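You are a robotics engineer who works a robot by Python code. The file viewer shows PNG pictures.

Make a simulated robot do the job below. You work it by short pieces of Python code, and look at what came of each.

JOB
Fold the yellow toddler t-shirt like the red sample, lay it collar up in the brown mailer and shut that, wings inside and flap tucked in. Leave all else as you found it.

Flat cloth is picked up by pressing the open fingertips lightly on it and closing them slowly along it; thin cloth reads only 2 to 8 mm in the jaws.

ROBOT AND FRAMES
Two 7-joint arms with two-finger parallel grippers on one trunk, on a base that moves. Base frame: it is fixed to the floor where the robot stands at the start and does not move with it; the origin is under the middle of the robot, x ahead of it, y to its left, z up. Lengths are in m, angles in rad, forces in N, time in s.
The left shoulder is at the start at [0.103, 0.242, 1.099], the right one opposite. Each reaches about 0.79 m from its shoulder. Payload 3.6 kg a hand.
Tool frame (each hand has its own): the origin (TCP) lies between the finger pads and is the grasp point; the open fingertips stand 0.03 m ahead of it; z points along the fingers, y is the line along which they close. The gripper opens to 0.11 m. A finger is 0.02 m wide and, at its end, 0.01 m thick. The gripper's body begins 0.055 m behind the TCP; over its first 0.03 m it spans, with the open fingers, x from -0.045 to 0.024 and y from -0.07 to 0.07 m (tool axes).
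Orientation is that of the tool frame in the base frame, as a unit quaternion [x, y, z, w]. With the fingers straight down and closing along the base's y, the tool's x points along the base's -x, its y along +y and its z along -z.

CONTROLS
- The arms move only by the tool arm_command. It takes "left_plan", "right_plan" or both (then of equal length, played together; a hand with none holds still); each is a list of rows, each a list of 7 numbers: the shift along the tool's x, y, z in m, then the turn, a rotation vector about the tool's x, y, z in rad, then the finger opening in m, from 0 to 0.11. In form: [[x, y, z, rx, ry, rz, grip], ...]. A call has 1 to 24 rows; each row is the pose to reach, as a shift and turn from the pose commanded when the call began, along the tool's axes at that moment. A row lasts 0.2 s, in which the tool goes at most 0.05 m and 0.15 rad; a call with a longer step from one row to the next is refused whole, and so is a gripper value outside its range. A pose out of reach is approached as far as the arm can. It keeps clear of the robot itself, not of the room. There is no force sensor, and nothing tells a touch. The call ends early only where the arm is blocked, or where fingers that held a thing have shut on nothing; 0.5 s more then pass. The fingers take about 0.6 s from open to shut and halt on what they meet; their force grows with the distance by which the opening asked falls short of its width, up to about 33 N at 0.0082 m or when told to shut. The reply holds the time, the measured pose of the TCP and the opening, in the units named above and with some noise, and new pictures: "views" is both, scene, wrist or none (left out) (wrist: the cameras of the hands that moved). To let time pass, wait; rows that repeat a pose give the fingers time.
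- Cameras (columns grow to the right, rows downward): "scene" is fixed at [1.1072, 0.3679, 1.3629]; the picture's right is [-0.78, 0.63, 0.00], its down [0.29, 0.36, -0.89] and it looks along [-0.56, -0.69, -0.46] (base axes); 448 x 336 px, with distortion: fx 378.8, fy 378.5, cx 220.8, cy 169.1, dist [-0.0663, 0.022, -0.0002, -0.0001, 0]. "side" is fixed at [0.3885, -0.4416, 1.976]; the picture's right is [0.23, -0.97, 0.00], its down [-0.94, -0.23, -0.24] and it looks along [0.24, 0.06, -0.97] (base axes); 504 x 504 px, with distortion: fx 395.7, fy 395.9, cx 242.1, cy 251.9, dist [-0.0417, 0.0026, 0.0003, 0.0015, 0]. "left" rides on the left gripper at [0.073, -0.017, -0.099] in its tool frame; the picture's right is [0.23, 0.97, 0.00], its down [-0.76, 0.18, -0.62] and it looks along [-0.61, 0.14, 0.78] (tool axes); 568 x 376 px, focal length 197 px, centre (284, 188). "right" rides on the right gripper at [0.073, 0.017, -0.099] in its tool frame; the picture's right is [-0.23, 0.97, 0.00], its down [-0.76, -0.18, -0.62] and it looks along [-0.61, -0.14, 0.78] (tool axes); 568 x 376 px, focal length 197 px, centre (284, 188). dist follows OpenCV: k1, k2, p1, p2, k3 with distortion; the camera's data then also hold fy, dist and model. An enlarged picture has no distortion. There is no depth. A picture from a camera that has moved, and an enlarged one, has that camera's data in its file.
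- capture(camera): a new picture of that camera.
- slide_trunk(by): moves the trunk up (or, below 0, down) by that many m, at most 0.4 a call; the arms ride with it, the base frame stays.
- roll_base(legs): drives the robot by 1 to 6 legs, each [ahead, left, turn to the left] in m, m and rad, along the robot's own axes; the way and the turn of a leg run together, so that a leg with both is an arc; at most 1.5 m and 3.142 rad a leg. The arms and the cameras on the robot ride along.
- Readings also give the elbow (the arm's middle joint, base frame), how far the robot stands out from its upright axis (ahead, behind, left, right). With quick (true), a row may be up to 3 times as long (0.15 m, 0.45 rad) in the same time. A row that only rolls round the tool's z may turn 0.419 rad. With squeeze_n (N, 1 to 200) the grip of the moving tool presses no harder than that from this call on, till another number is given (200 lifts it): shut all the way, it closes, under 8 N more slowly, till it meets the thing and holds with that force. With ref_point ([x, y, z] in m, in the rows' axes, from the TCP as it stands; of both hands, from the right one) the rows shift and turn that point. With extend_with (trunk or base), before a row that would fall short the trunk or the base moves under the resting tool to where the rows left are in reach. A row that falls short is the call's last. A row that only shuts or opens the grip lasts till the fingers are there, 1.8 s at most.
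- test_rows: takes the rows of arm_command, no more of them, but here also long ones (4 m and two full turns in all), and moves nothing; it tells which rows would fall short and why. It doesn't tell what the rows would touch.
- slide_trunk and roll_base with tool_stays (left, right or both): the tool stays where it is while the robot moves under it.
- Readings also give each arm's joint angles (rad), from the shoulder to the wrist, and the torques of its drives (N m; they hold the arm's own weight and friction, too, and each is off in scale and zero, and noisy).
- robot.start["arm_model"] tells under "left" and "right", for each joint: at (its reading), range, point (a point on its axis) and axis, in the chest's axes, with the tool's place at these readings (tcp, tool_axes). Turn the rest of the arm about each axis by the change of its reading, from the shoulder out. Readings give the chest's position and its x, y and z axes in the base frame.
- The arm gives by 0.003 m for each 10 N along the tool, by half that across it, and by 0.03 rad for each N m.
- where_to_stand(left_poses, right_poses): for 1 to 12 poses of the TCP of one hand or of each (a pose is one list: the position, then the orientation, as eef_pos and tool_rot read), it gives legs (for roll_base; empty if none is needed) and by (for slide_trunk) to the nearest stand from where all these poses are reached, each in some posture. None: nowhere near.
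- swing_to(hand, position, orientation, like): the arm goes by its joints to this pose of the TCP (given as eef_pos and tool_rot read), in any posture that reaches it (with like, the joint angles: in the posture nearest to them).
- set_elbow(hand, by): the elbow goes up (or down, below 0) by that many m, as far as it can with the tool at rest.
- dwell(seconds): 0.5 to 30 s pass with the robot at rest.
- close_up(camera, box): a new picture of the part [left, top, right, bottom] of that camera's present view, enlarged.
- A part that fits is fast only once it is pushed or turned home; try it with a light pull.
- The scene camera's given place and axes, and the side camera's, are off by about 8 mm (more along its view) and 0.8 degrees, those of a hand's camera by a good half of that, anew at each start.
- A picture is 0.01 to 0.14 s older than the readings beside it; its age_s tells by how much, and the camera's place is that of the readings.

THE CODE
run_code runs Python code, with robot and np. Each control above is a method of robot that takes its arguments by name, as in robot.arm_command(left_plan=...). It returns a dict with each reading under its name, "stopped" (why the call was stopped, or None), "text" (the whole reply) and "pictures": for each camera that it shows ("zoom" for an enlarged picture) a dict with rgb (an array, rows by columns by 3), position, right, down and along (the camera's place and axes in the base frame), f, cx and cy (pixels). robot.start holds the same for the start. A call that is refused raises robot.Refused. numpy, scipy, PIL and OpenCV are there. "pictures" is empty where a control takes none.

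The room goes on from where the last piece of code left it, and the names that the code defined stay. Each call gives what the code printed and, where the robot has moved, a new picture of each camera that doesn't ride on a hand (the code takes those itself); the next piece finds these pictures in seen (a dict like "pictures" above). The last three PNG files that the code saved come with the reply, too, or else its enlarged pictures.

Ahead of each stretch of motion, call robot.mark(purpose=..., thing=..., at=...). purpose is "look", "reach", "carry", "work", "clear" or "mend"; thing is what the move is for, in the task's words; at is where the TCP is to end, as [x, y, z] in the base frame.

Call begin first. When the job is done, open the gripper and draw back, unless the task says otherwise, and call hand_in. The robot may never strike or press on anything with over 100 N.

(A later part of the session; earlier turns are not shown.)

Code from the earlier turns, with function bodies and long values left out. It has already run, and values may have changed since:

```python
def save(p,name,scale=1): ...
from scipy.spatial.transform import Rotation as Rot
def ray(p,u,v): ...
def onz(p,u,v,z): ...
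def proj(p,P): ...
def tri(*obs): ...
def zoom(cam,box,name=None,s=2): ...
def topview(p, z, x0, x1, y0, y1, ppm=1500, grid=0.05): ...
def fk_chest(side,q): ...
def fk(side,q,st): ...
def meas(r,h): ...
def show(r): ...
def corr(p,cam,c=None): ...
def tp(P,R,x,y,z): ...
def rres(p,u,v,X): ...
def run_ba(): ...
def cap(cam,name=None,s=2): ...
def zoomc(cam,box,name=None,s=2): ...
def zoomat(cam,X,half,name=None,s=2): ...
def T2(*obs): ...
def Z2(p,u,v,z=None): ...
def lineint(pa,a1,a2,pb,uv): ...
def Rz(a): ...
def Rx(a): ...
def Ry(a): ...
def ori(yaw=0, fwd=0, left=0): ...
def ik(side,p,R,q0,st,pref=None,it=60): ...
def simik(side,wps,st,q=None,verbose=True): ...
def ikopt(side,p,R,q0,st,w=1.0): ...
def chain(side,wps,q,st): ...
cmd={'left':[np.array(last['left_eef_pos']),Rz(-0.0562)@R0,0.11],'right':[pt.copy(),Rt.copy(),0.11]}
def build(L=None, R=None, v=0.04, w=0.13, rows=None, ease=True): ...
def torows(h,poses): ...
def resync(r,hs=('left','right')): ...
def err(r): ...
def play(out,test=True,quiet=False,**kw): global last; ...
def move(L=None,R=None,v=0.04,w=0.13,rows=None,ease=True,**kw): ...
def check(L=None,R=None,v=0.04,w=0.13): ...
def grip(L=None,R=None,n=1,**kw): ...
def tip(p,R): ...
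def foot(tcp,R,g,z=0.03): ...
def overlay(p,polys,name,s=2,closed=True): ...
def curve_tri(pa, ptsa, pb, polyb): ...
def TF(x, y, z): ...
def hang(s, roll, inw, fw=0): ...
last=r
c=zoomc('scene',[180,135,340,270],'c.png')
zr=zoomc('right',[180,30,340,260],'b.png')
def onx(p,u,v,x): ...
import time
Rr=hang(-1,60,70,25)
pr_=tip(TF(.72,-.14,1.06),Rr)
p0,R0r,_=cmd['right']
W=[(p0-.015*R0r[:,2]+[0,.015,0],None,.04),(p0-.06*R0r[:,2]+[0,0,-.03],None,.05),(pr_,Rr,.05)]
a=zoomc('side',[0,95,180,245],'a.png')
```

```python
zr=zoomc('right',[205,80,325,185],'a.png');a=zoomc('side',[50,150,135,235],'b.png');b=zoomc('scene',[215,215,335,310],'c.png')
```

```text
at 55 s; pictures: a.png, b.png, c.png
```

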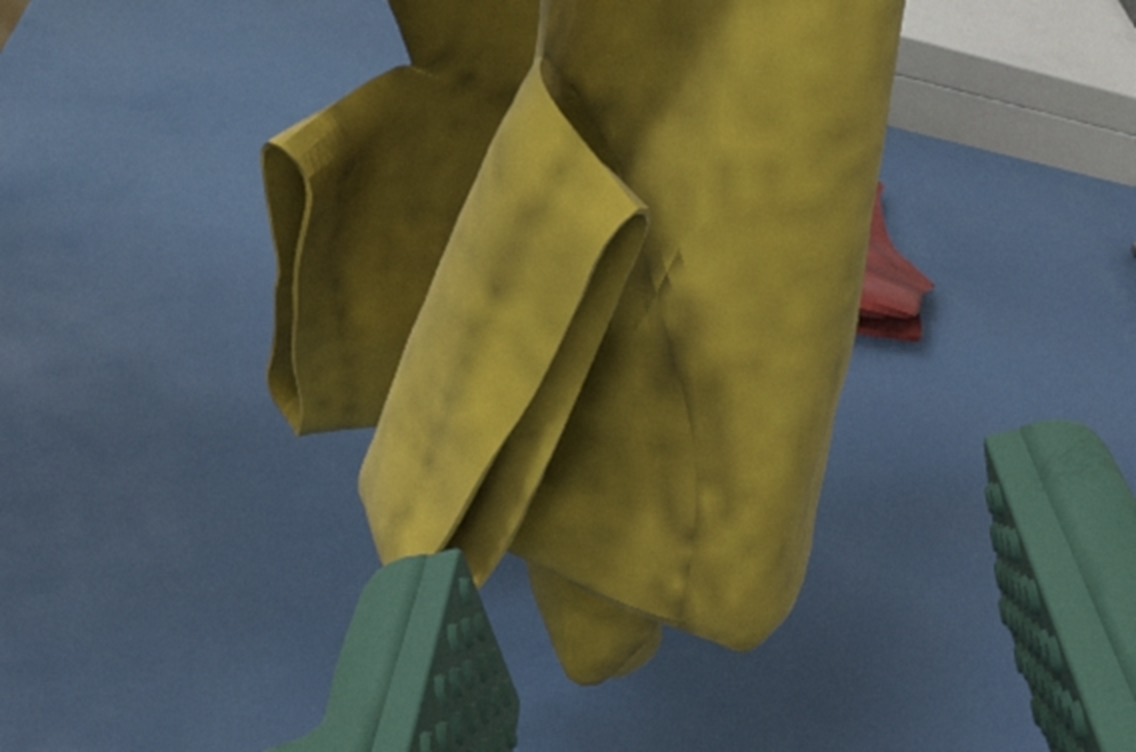

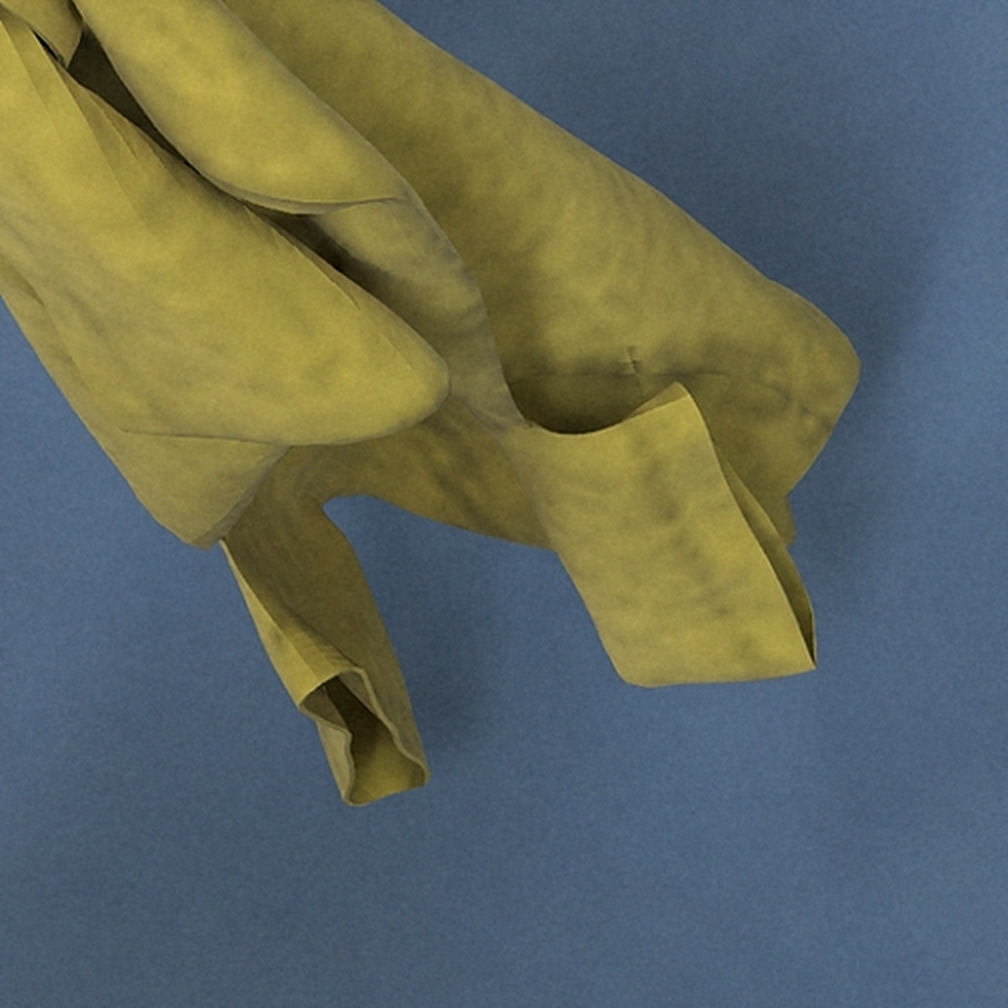

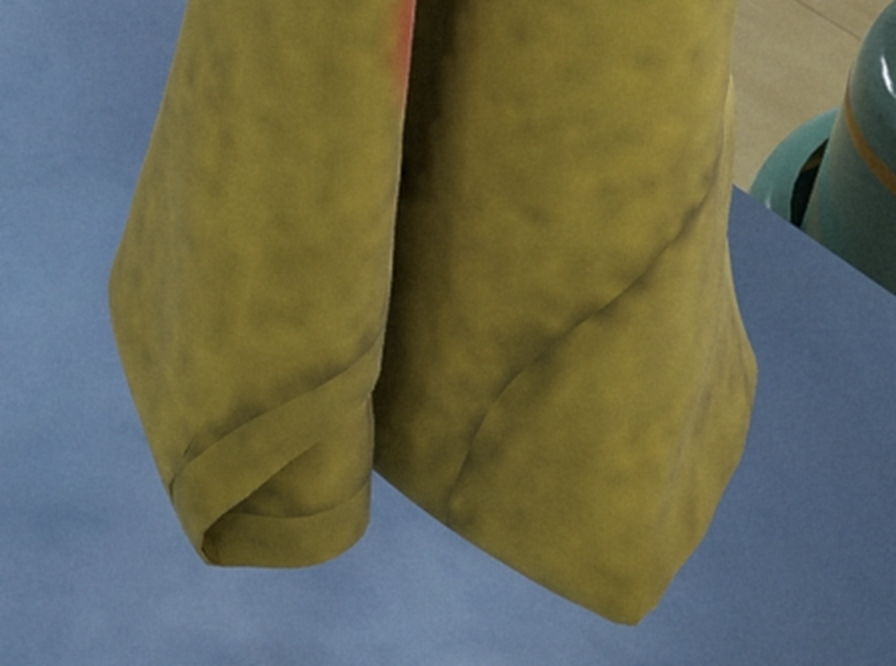

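```python
print('S1',T2((zr,682,623),(a,826,432)))
print('fold',T2((zr,765,645),(a,860,375),(b,108,300)))
print('mark',T2((zr,668,275),(a,632,360)))
print('armpit',T2((zr,540,63),(a,525,422)))
print('sleeve under corner',T2((zr,645,210),(a,682,383)))
print('sleeve top corner',T2((zr,478,590),(a,815,668)))
print('sleeve fold',T2((zr,360,490),(a,630,685)))
curve_tri(zr,[(520,553),(600,590)],a,[(826,432),(788,495),(740,560),(680,640)])
print('S2 sleeve',T2((zr,298,434),(a,428,778)),T2((zr,265,150),(a,301,706)))
```

```text
S1 (array([ 0.7564, -0.0032,  0.9262]), [0.0013, 0.0013])
fold (array([ 0.7783, -0.0018,  0.9178]), [0.0035, 0.0037, 0.0008])
mark (array([0.7353, 0.0118, 1.006 ]), [0.0011, 0.0011])
armpit (array([0.7036, 0.0139, 1.0407]), [0.0011, 0.0011])
sleeve under corner (array([ 0.7229, -0.0125,  1.0312]), [0.0003, 0.0003])
sleeve top corner (array([ 0.6978, -0.0252,  0.9467]), [0.008, 0.008])
sleeve fold (array([0.68  , 0.0196, 0.9356]), [0.0017, 0.0017])
(520, 553) [748. 550.] (array([7.168e-01, 3.000e-04, 9.397e-01]), [0.0, 0.0])
(600, 590) [792. 489.] (array([ 0.7362, -0.0029,  0.934 ]), [0.0, 0.0])
S2 sleeve (array([0.66  , 0.0782, 0.9016]), [0.0072, 0.0072]) (array([0.6499, 0.0725, 0.9826]), [0.0067, 0.0067])
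at 55 s; pictures: none, as the robot has not moved
```

```python
def frame(z,y):
    z=np.array(z,float);z/=np.linalg.norm(z);y=np.array(y,float);y-=z*(y@z);y/=np.linalg.norm(y);return np.stack([np.cross(y,z),y,z],1)
dL=np.array([0,-.05,.20]);S1=np.array([.7564,-.0032,.9262])+dL
for d in([.6,.45,.65],[.62,.55,.55]):
    RG=frame(d,[0,-1,0]); 
    if RG[2,0]<0: RG=RG@Rz(np.pi)
    print(RG.round(2),'turn',Rot.from_matrix(RG@cmd['right'][1].T).magnitude())
    gp=S1+np.array([.008,.006,.02])
    W=[(tip(gp,RG)-.06*RG[:,2],RG),(tip(gp,RG),RG)]
    check(R=W,L=[(cmd['left'][0]+dL,),(None,)])
    q=simik('right',W,last)
    ax=np.array([1,1,0])/2**.5
    for sg in(1,-1):
        print('dir',sg)
        simik('right',[(np.array([.76,-.08,1.15+.05*k]),Rot.from_rotvec(sg*ax*np.pi*k/3).as_matrix()@RG) for k in(1,2,3)],last,q)
```

```text
[[-0.73  0.31  0.6 ]
 [ 0.   -0.89  0.45]
 [ 0.68  0.33  0.65]] turn 1.1301049021536431
11 rows: every row is in reach
right [ 0.71  -0.088  1.087] q [ 0.1  -0.18 -0.23  1.9   2.36 -0.69  0.76] err 0.000 elbow [ 0.32 -0.21  0.89]
right [ 0.746 -0.061  1.127] q [ 0.26 -0.22 -0.28  1.83  2.25 -0.55  0.79] err 0.000 elbow [ 0.36 -0.2   0.9 ]
dir 1
right [ 0.76 -0.08  1.2 ] q [ 0.48 -0.24 -0.56  2.16  2.27  0.98  0.67] err 0.000 elbow [ 0.42 -0.19  0.93]
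right [ 0.76 -0.08  1.25] q [ 1.05 -0.38 -0.37  2.05  1.96  2.45  0.61] err 0.000 elbow [ 0.54 -0.16  1.05]
right [ 0.76 -0.08  1.3 ] q [ 1.58 -0.38  0.69  1.42  1.5   2.84  0.47] err 0.344 elbow [ 0.6  -0.19  1.19]
dir -1
right [ 0.76 -0.08  1.2 ] q [ 0.75  0.13 -0.28  1.69  2.28 -1.09  0.7 ] err 0.000 elbow [ 0.49 -0.32  0.96]
right [ 0.76 -0.08  1.25] q [ 1.24  0.31 -0.46  1.6   2.19 -1.56  0.56] err 0.000 elbow [ 0.57 -0.37  1.09]
right [ 0.76 -0.08  1.3 ] q [ 1.65  0.32 -0.7   1.66  1.97 -1.95  0.41] err 0.000 elbow [ 0.59 -0.37  1.21]
[[-0.66  0.41  0.62]
 [ 0.   -0.83  0.55]
 [ 0.75  0.37  0.55]] turn 0.9862908139196129
10 rows: every row is in reach
right [ 0.708 -0.097  1.096] q [ 0.16  0.04 -0.32  2.02  2.18 -0.46  1.02] err 0.000 elbow [ 0.33 -0.28  0.89]
right [ 0.746 -0.064  1.13 ] q [ 0.35  0.03 -0.43  1.92  2.05 -0.3   1.08] err 0.000 elbow [ 0.39 -0.27  0.9 ]
dir 1
right [ 0.76 -0.08  1.2 ] q [ 0.67  0.09 -0.69  2.2   2.4   1.11  0.95] err 0.000 elbow [ 0.47 -0.29  0.94]
right [ 0.76 -0.08  1.25] q [ 1.   -0.29 -0.39  2.12  2.26  2.24  0.87] err 0.000 elbow [ 0.54 -0.19  1.03]
right [ 0.76 -0.08  1.3 ] q [ 1.35 -0.24 -0.08  1.79  2.46  2.84  1.32] err 0.000 elbow [ 0.59 -0.21  1.12]
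dir -1
right [ 0.76 -0.08  1.2 ] q [ 0.78  0.27 -0.39  1.79  2.11 -0.89  0.87] err 0.000 elbow [ 0.49 -0.35  0.97]
right [ 0.76 -0.08  1.25] q [ 1.24  0.4  -0.54  1.73  2.02 -1.35  0.66] err 0.000 elbow [ 0.56 -0.39  1.09]
right [ 0.76 -0.08  1.3 ] q [ 1.62  0.39 -0.75  1.79  1.8  -1.74  0.44] err 0.000 elbow [ 0.58 -0.39  1.2 ]
at 56 s; pictures: scene, side
```

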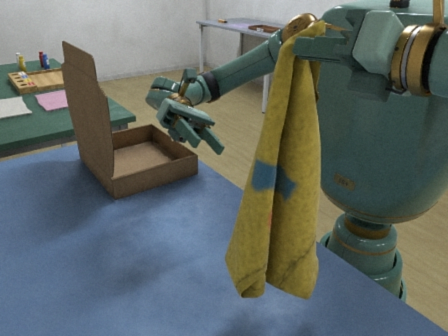

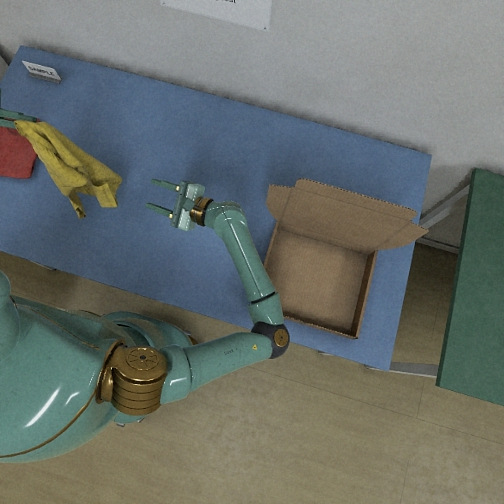

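```python
dL=np.array([0,-.04,.22]);S1=np.array([.7564,-.0032,.9262])+dL
RG=frame([.60,.54,.59],[0,-1,0])
gp=S1+np.array([.008,.006,.02]);pre=tip(gp,RG)-.085*RG[:,2]+[0,-.01,0]
robot.mark(purpose='reach',thing='yellow toddler t-shirt',at=tip(gp,RG).tolist())
r=move(R=[(pre,RG,.05)],L=[(cmd['left'][0]+dL,)],v=.025);print(last['right_elbow'])
if r:
    b=zoomat('scene',S1+[0,.03,0],.12,'c.png');a=zoomat('side',S1+[-.02,.03,0],.1,'b.png');zr=zoomat('right',S1,.08,'a.png')
```

```text
t 58.0 rows 9
left at [0.7222 0.0504 1.4934] d(mm) [-0.4 -0.3  0.8] dR [-0.001 -0.003  0.003] open 0.0032 q [ 1.95  0.64 -0.84  1.39  2.69 -1.3   2.58] tau [13.44, -0.8, 5.94, -0.77]
right at [ 0.6948 -0.1106  1.0993] d(mm) [-0.6 -1.3  1. ] dR [-0.003  0.003 -0.004] open 0.05 q [ 0.12  0.04 -0.28  2.05  2.25 -0.52  0.96] tau [6.87, -1.63, 0.24, 6.75]
[0.3162, -0.2772, 0.8881]
at 59 s; pictures: scene, side, c.png, b.png, a.png
```

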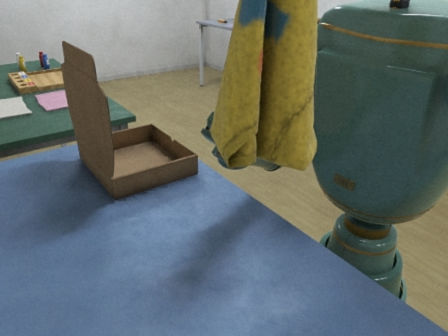

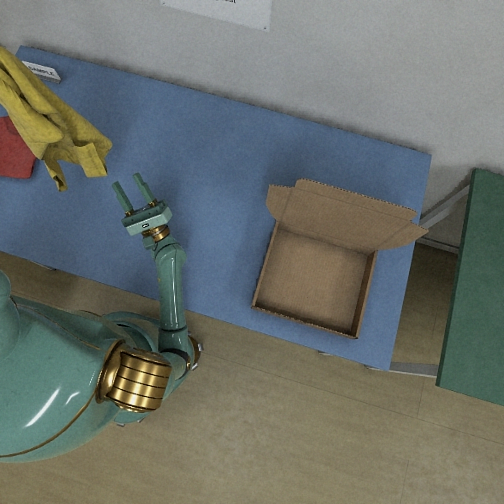

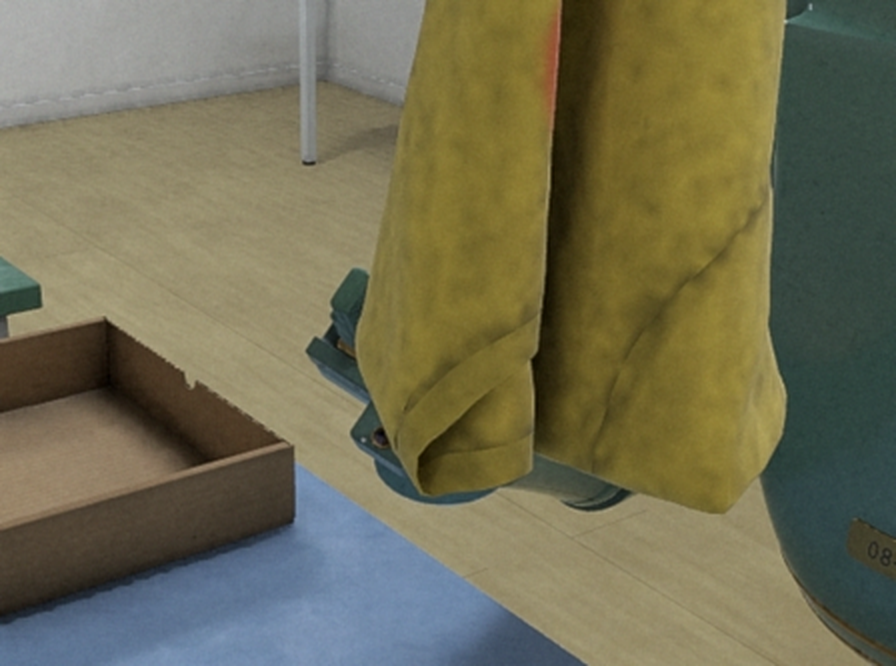

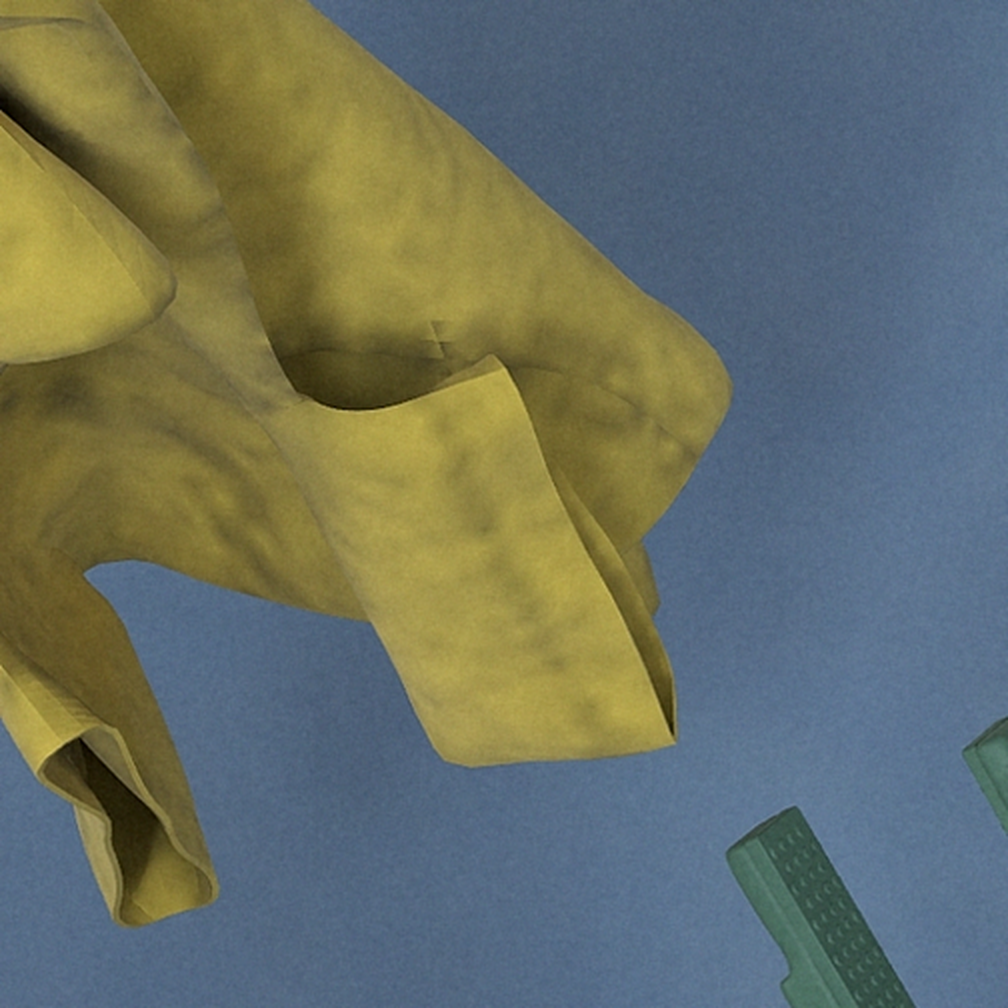

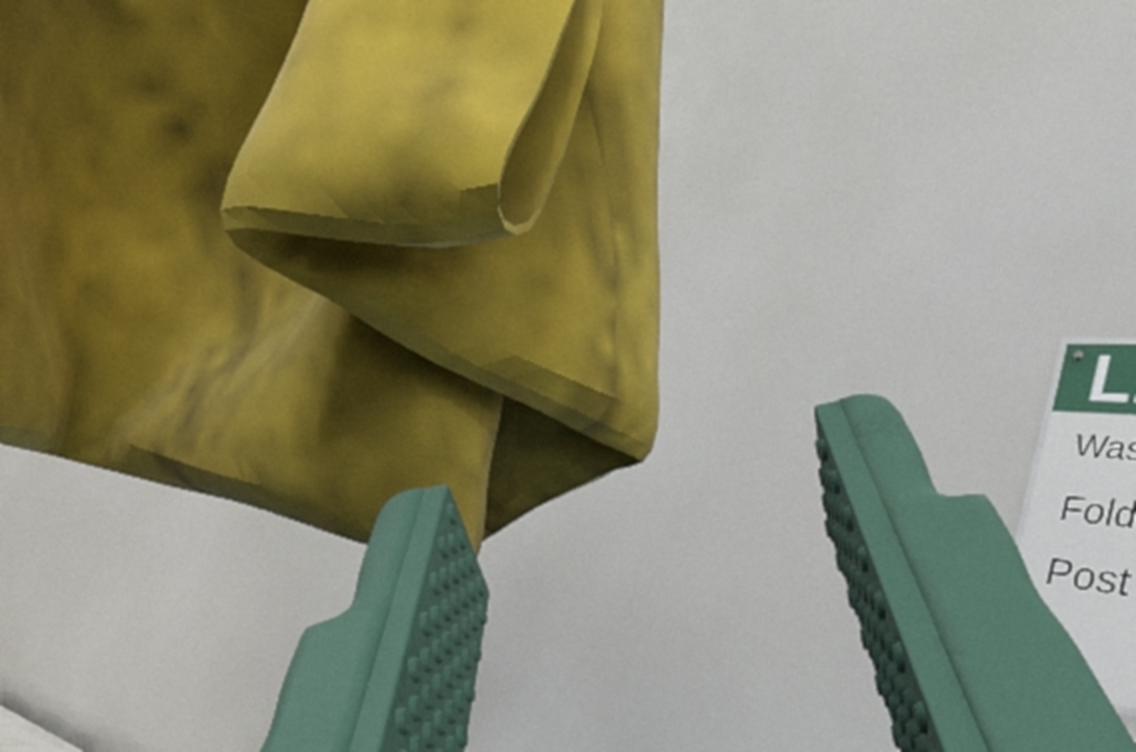

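```python
print('S1',T2((zr,600,432),(a,697,455)),'fold',T2((zr,648,458),(a,733,395),(b,358,345)),'sl fold',T2((zr,225,225),(a,450,762)),'corner',T2((zr,515,234),(a,676,745)))
print('collar tip',T2((zr,478,548),(b,425,494)),T2((a,658,612),(b,425,494)))
ims=[]
for i in range(3):
    z=zoomat('right',S1,.08);ims.append(z['rgb'].astype(float))
print([np.abs(ims[i]-zr['rgb']).mean().round(2) for i in range(3)])
overlay(z,foot(tip(gp,RG),RG,.04)+foot(tip(gp,RG),RG,.04,0.0)+[S1],'a.png')
a1=zoomat('side',S1+[-.02,.03,0],.1);overlay(a1,foot(tip(gp,RG),RG,.04)+foot(tip(gp,RG),RG,.04,0.0)+[S1],'b.png')
```

```text
S1 (array([ 0.764 , -0.0435,  1.1382]), [0.0033, 0.0033]) fold (array([ 0.7771, -0.046 ,  1.1374]), [0.0053, 0.0024, 0.0034]) sl fold (array([ 0.6852, -0.0204,  1.1482]), [0.0035, 0.0035]) corner (array([ 0.6985, -0.0667,  1.1518]), [0.0055, 0.0055])
collar tip (array([0.798 , 0.016 , 1.1093]), [0.005, 0.005]) (array([ 0.7543, -0.0189,  1.0789]), [0.005, 0.005])
[np.float64(7.63), np.float64(6.25), np.float64(1.57)]
at 59 s; pictures: a.png, b.png
```

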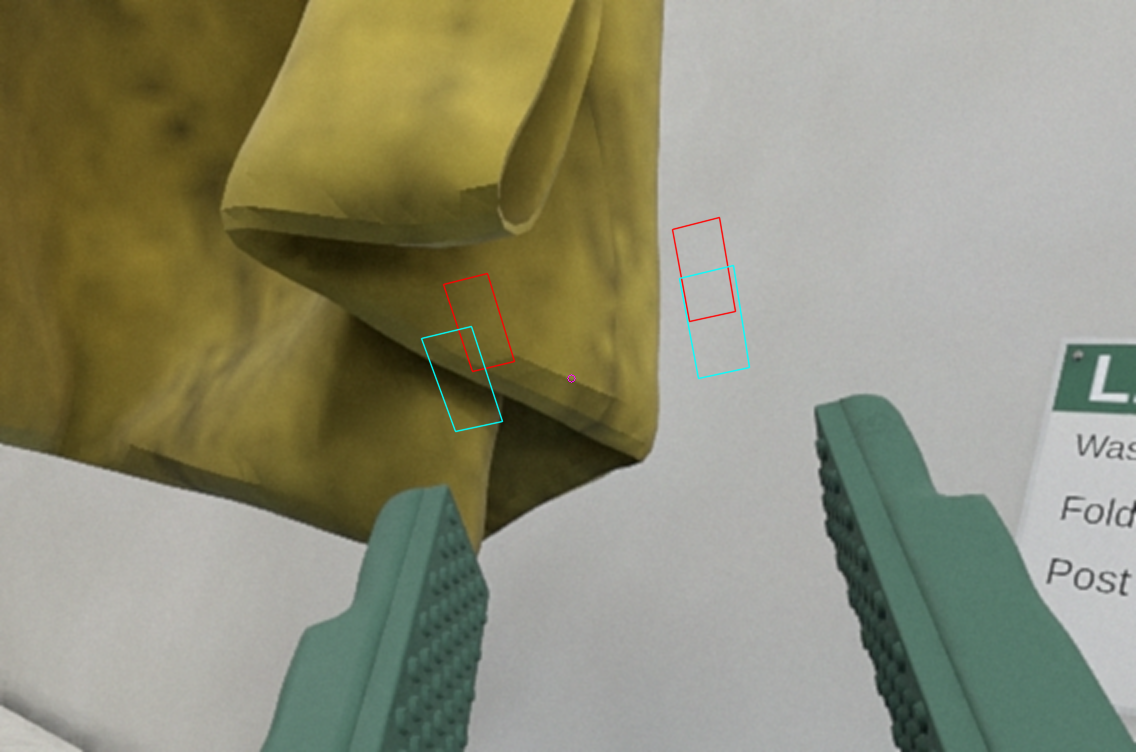

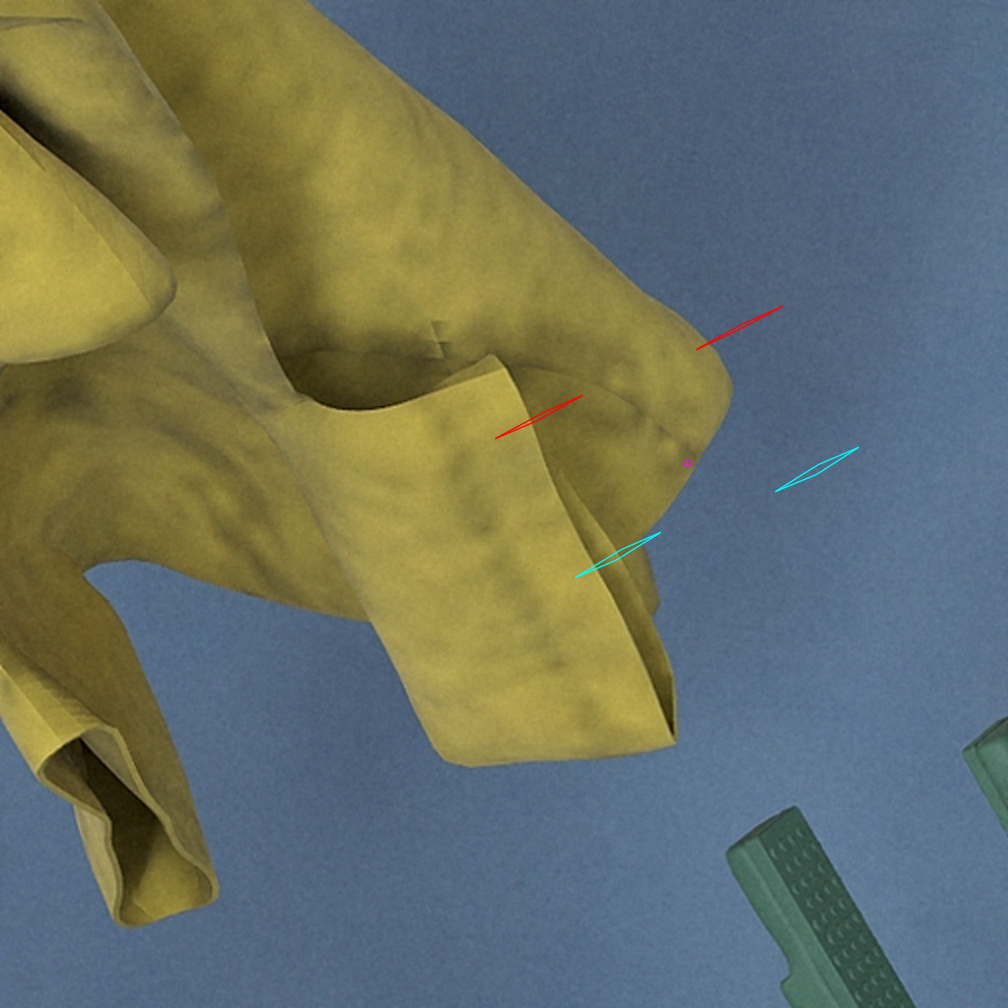

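```python
gp=np.array([.759,-.037,1.164])
r=move(R=[(tip(gp+[-.008,-.006,-.028],RG),RG,.05),(tip(gp,RG),RG,.045)],v=.018)
z=zoomat('right',S1,.06,'a.png')
r=grip(R=0,n=4)
z=zoomat('right',S1,.06,'b.png');a=zoomat('side',S1+[-.02,.03,0],.1,'c.png')
```

```text
t 61.2 rows 6
left at [0.7225 0.0506 1.4933] d(mm) [-0.1 -0.1  0.7] dR [ 0.    -0.001 -0.005] open 0.0032 q [ 1.95  0.63 -0.84  1.38  2.7  -1.31  2.58] tau [14.08, -1.61, 5.65, -0.79]
right at [ 0.7411 -0.0536  1.1471] d(mm) [ 0.1 -0.4  0.8] dR [ 0.001 -0.002 -0.001] open 0.0441 q [ 0.36 -0.01 -0.44  1.94  2.06 -0.3   1.02] tau [8.64, -4.59, 1.05, 5.89]
t 73.5 rows 4
left at [0.7224 0.0505 1.4934] d(mm) [-0.2 -0.2  0.8] dR [ 0.    -0.001 -0.005] open 0.0032 q [ 1.95  0.63 -0.84  1.38  2.7  -1.31  2.58] tau [13.83, -1.41, 5.52, -0.51]
right at [ 0.7403 -0.0537  1.1479] d(mm) [-0.7 -0.5  1.6] dR [-0.001  0.     0.001] open 0.0027 q [ 0.37 -0.   -0.44  1.94  2.05 -0.28  1.02] tau [9.17, -3.89, 0.91, 6.35]
at 74 s; pictures: scene, side, a.png, b.png, c.png
```

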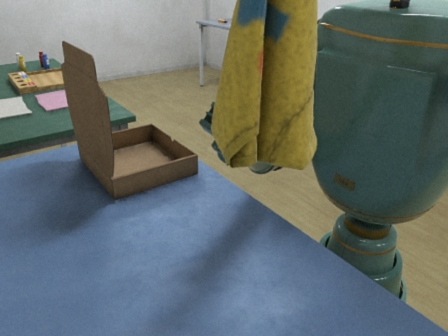

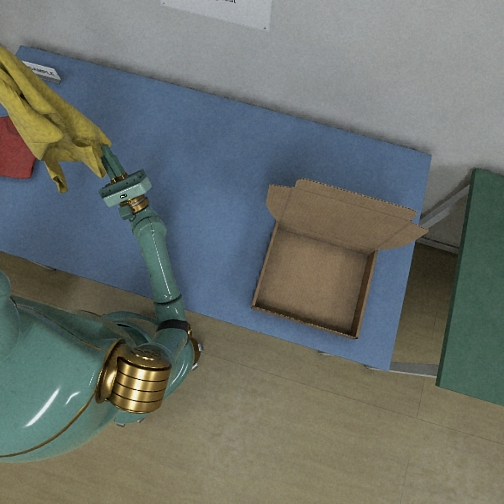

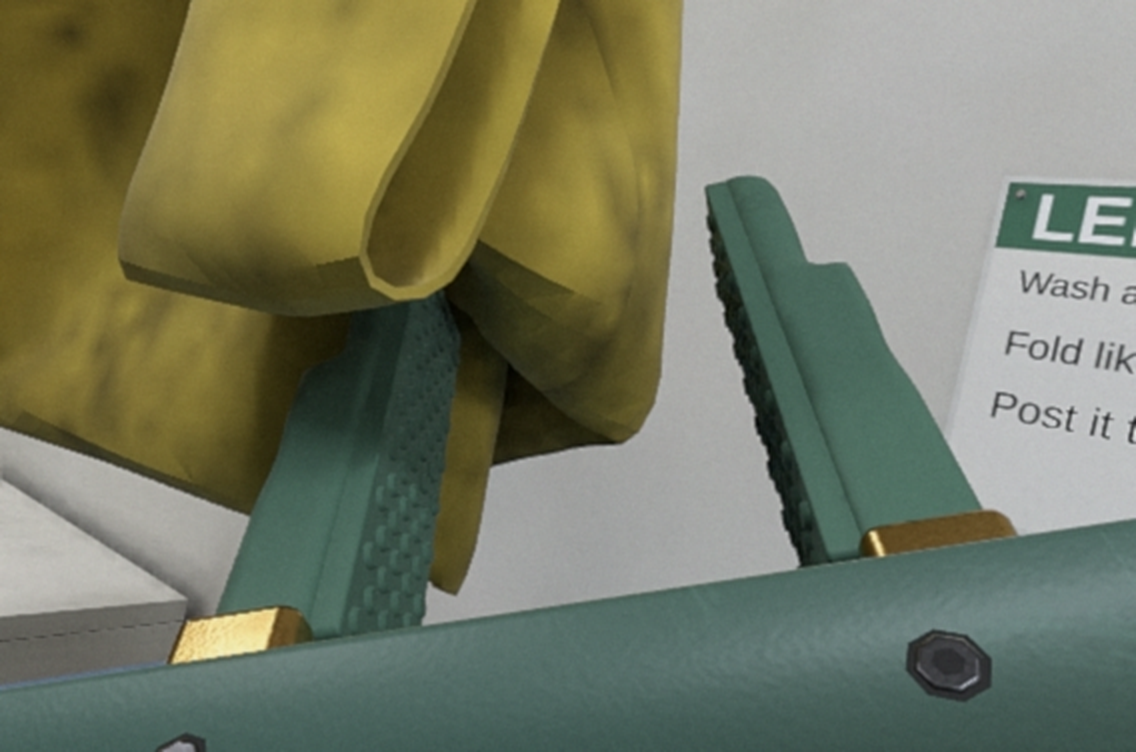

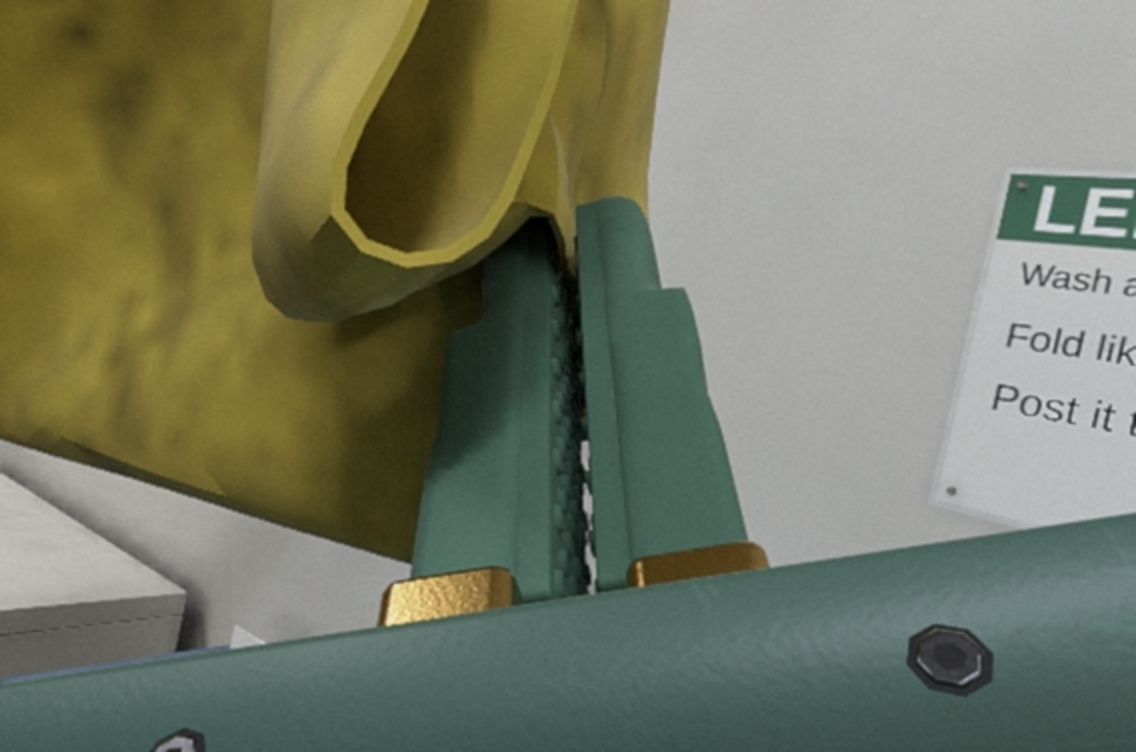

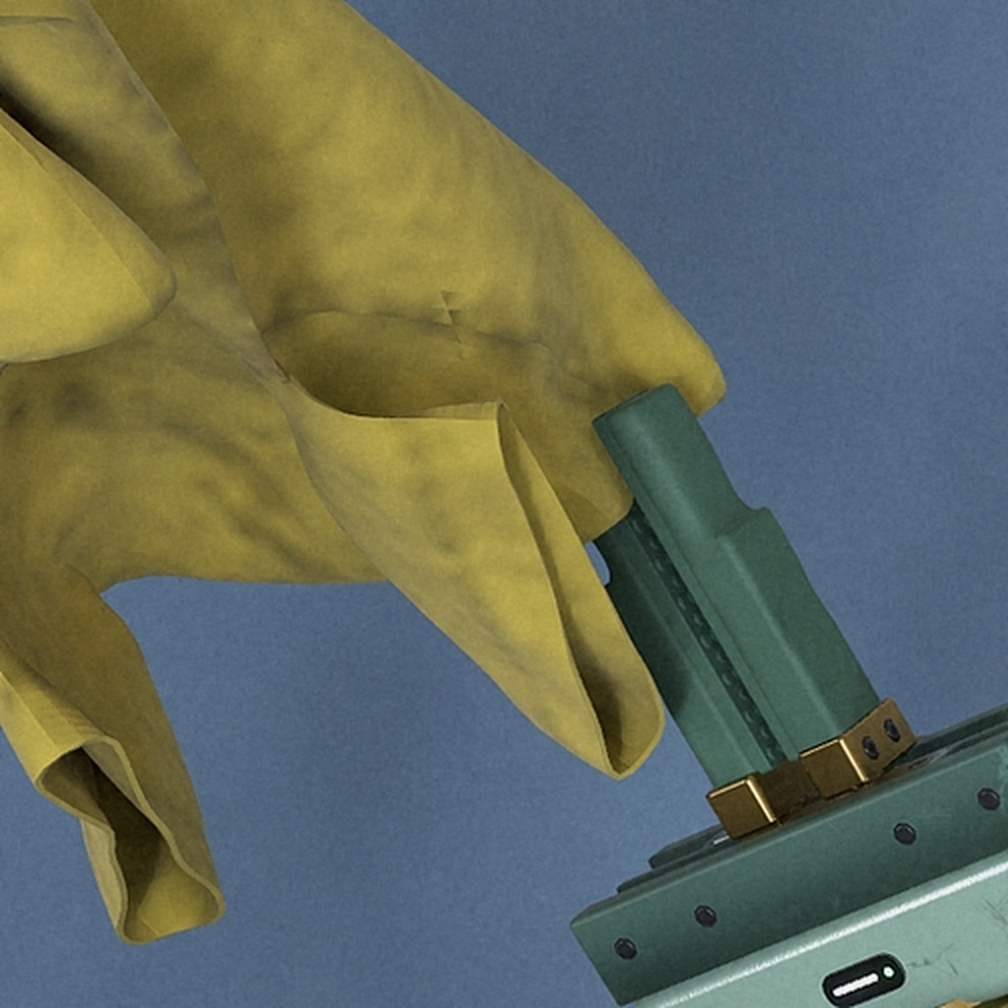

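```python
ax=np.array([1,1,0])/2**.5
Rk=[Rot.from_rotvec(-ax*np.pi*k/3).as_matrix()@RG for k in(1,2,3)]
WR=[(tip(p,R),R) for p,R in zip(([.76,-.06,1.21],[.76,-.07,1.28],[.76,-.08,1.34]),Rk)]
RLc=cmd['left'][1]
WL=[(tip(p,RLc),RLc) for p in([.70,.11,1.42],[.69,.18,1.29],[.70,.14,1.15])]
check(L=WL,R=WR)
robot.mark(purpose='work',thing='yellow toddler t-shirt',at=WR[-1][0].tolist())
r=move(L=WL,R=WR,w=.145)
if r:
    print(last['right_elbow'],last['left_elbow'])
    b=zoomc('scene',[170,0,400,280],'a.png');pl=cap('left','b.png')
```

```text
26 rows: every row is in reach
t 80.7 rows 26
left at [0.6979 0.1691 1.1534] d(mm) [-0.6 -0.7  0.8] dR [ 0.002  0.004 -0.002] open 0.0032 q [ 0.58  0.83 -0.07  1.9   2.65 -1.49  2.16] tau [9.97, 7.18, 5.72, 2.75]
right at [ 0.743  -0.0987  1.3597] d(mm) [-0.8 -0.7  2. ] dR [0.002 0.001 0.004] open 0.0027 q [ 1.8   0.4  -0.74  1.68  2.01 -1.89  0.47] tau [14.22, -0.39, 5.8, -0.75]
[0.5791, -0.3901, 1.2511] [0.451, 0.4332, 1.022]
at 82 s; pictures: scene, side, a.png, b.png
```

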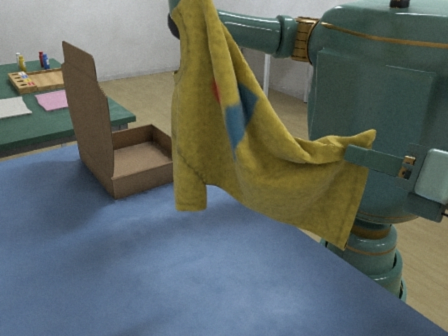

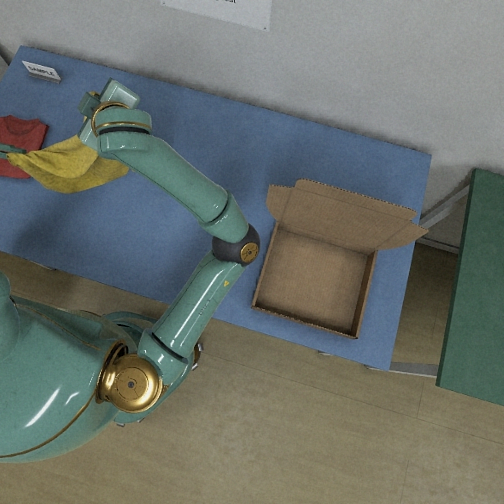

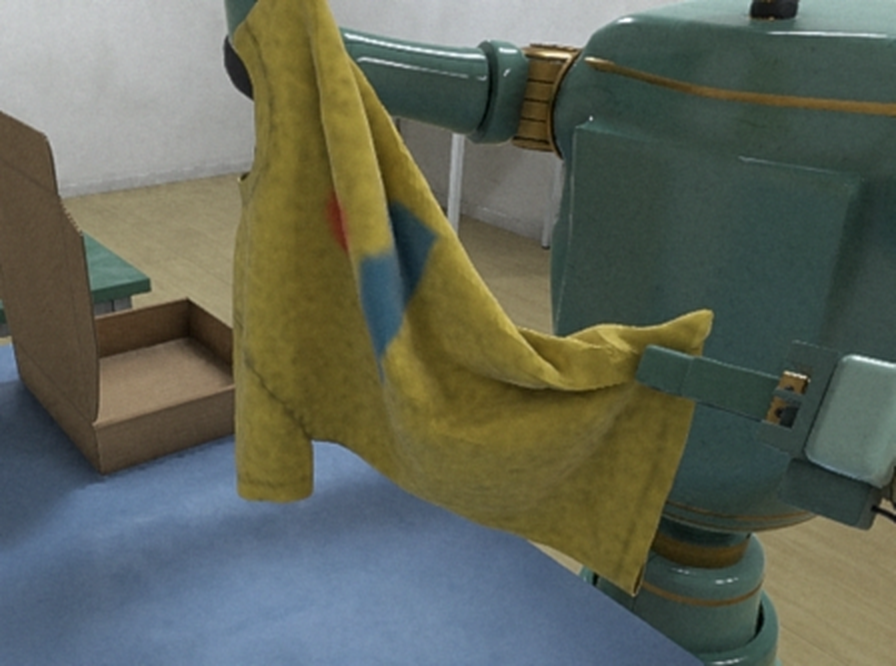

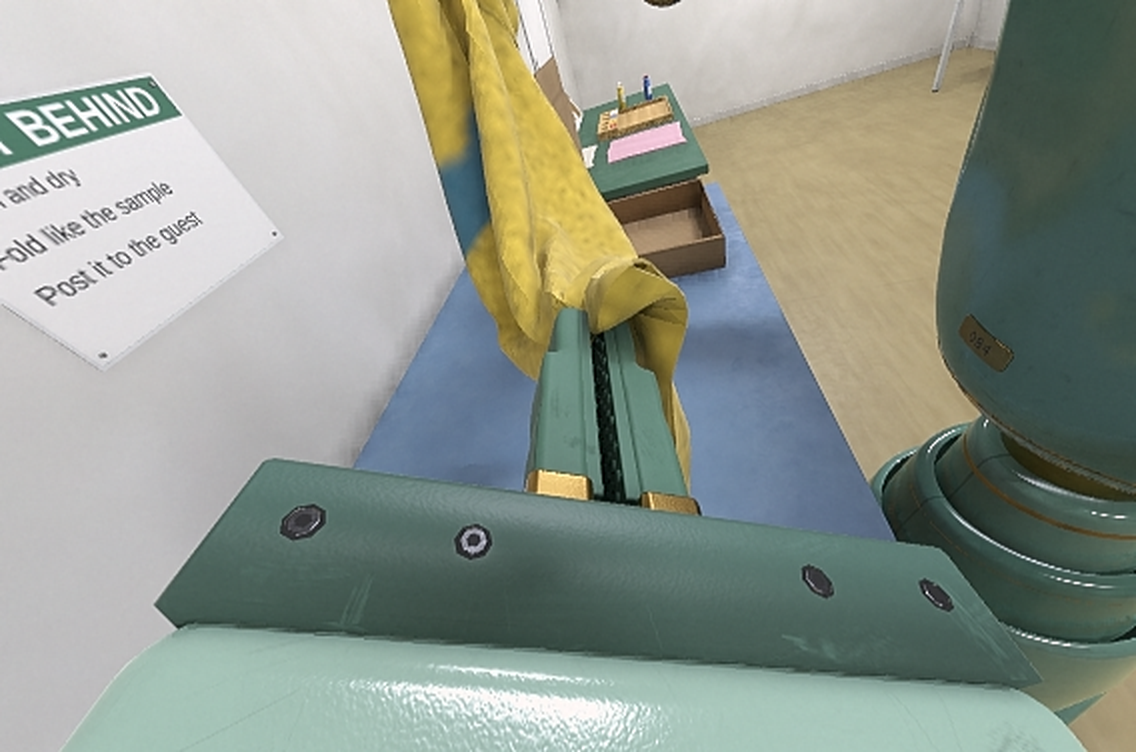

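```python
p0=cmd['left'][0]
robot.mark(purpose='clear',thing='yellow toddler t-shirt',at=(p0-.05*RLc[:,2]).tolist())
r=move(L=[(p0-.004*RLc[:,2],None,.05),(p0-.05*RLc[:,2],None,.05)],v=[.002,.025],ease=False)
time.sleep(2)
b=zoomc('scene',[150,0,330,290],'a.png');pl=cap('left','b.png');pr=cap('right','c.png')
```

```text
t 83.8 rows 4
left at [0.6963 0.2188 1.1574] d(mm) [ 0.4 -0.8  0.5] dR [-0.004 -0.    -0.001] open 0.05 q [ 0.53  0.92  0.01  1.81  2.82 -1.6   2.11] tau [9.6, 7.77, 5.74, 2.69]
right at [ 0.7432 -0.0991  1.3595] d(mm) [-0.6 -1.1  1.8] dR [0.005 0.003 0.004] open 0.0027 q [ 1.8   0.4  -0.74  1.68  2.01 -1.89  0.47] tau [14.67, -0.57, 5.39, -0.25]
at 88 s; pictures: scene, side, a.png, b.png, c.png
```

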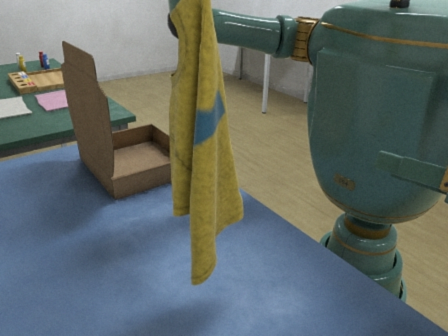

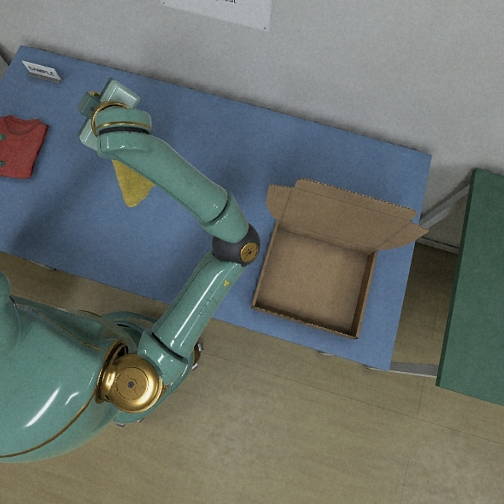

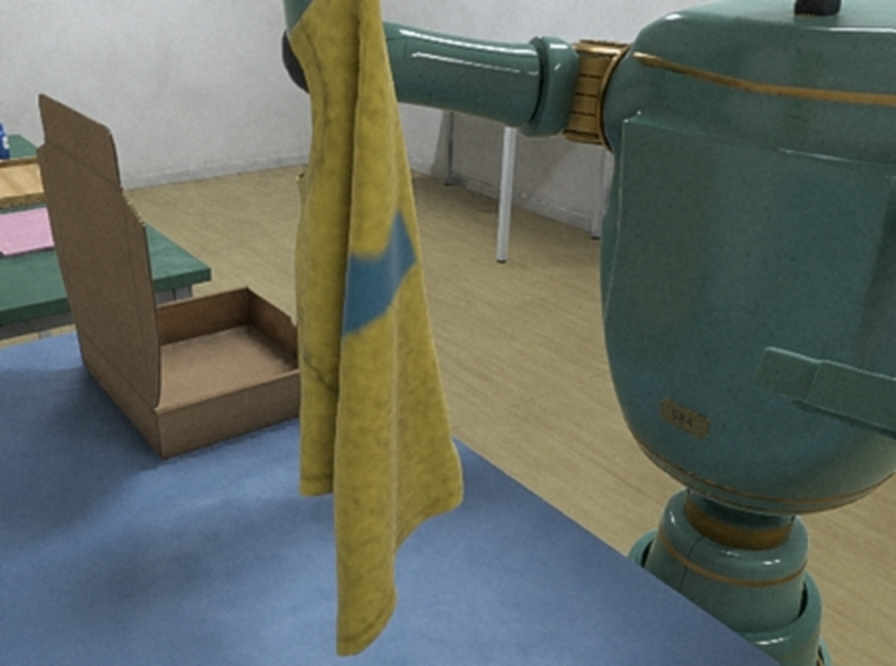

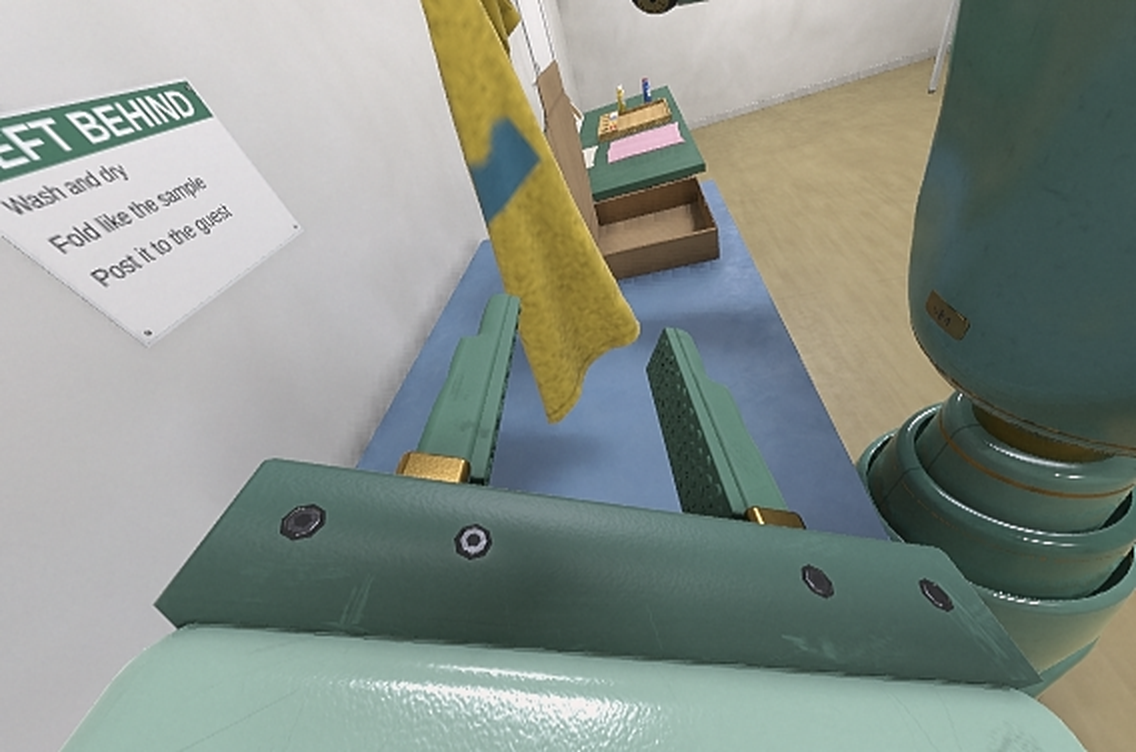

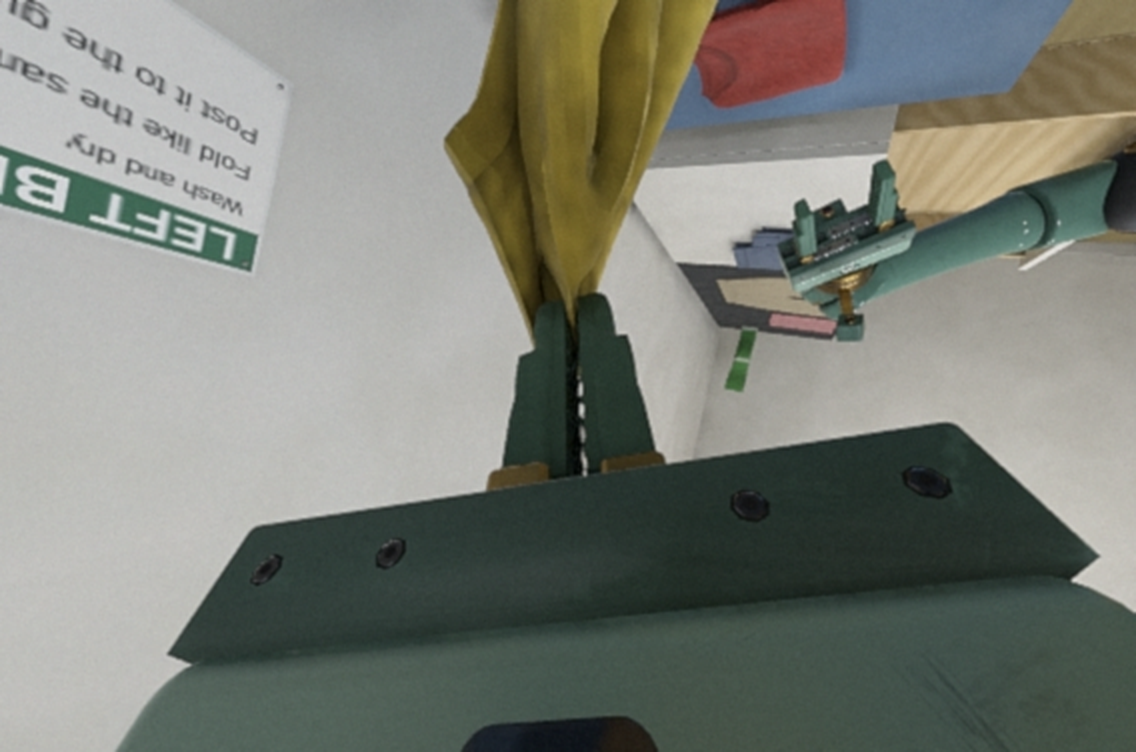

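```python
Rn=ori(165,18,30);pn=tip([.70,-.07,1.32],Rn)
print(Rot.from_matrix(Rn@cmd['right'][1].T).as_rotvec())
simik('right',[(pn,Rn)],last)
check(R=[(pn,Rn)])
robot.mark(purpose='work',thing='yellow toddler t-shirt',at=pn.tolist())
r=move(R=[(pn,Rn)],w=.145)
if r:
    time.sleep(2)
    b=zoomc('scene',[170,0,350,290],'a.png');pl=zoomc('left',[150,0,420,230],'b.png');a=zoomc('side',[50,100,200,250],'c.png')
```

```text
[-0.81797857 -0.58807067  1.09802331]
right [ 0.69  -0.084  1.345] q [ 1.88  0.27 -0.73  1.6   2.47 -2.39 -0.6 ] err 0.000 elbow [ 0.59 -0.35  1.28]
13 rows: every row is in reach
t 93.2 rows 13
left at [0.696  0.2193 1.1578] d(mm) [ 0.1 -0.3  0.9] dR [-0.003 -0.001 -0.003] open 0.05 q [ 0.53  0.92  0.01  1.81  2.82 -1.6   2.11] tau [9.1, 8.76, 6.09, 2.75]
right at [ 0.6893 -0.0856  1.3464] d(mm) [-1.  -1.4  1.8] dR [ 0.006  0.001 -0.   ] open 0.0027 q [ 1.88  0.27 -0.72  1.61  2.48 -2.4  -0.59] tau [13.95, 0.56, 4.88, -0.75]
at 97 s; pictures: scene, side, a.png, b.png, c.png
```

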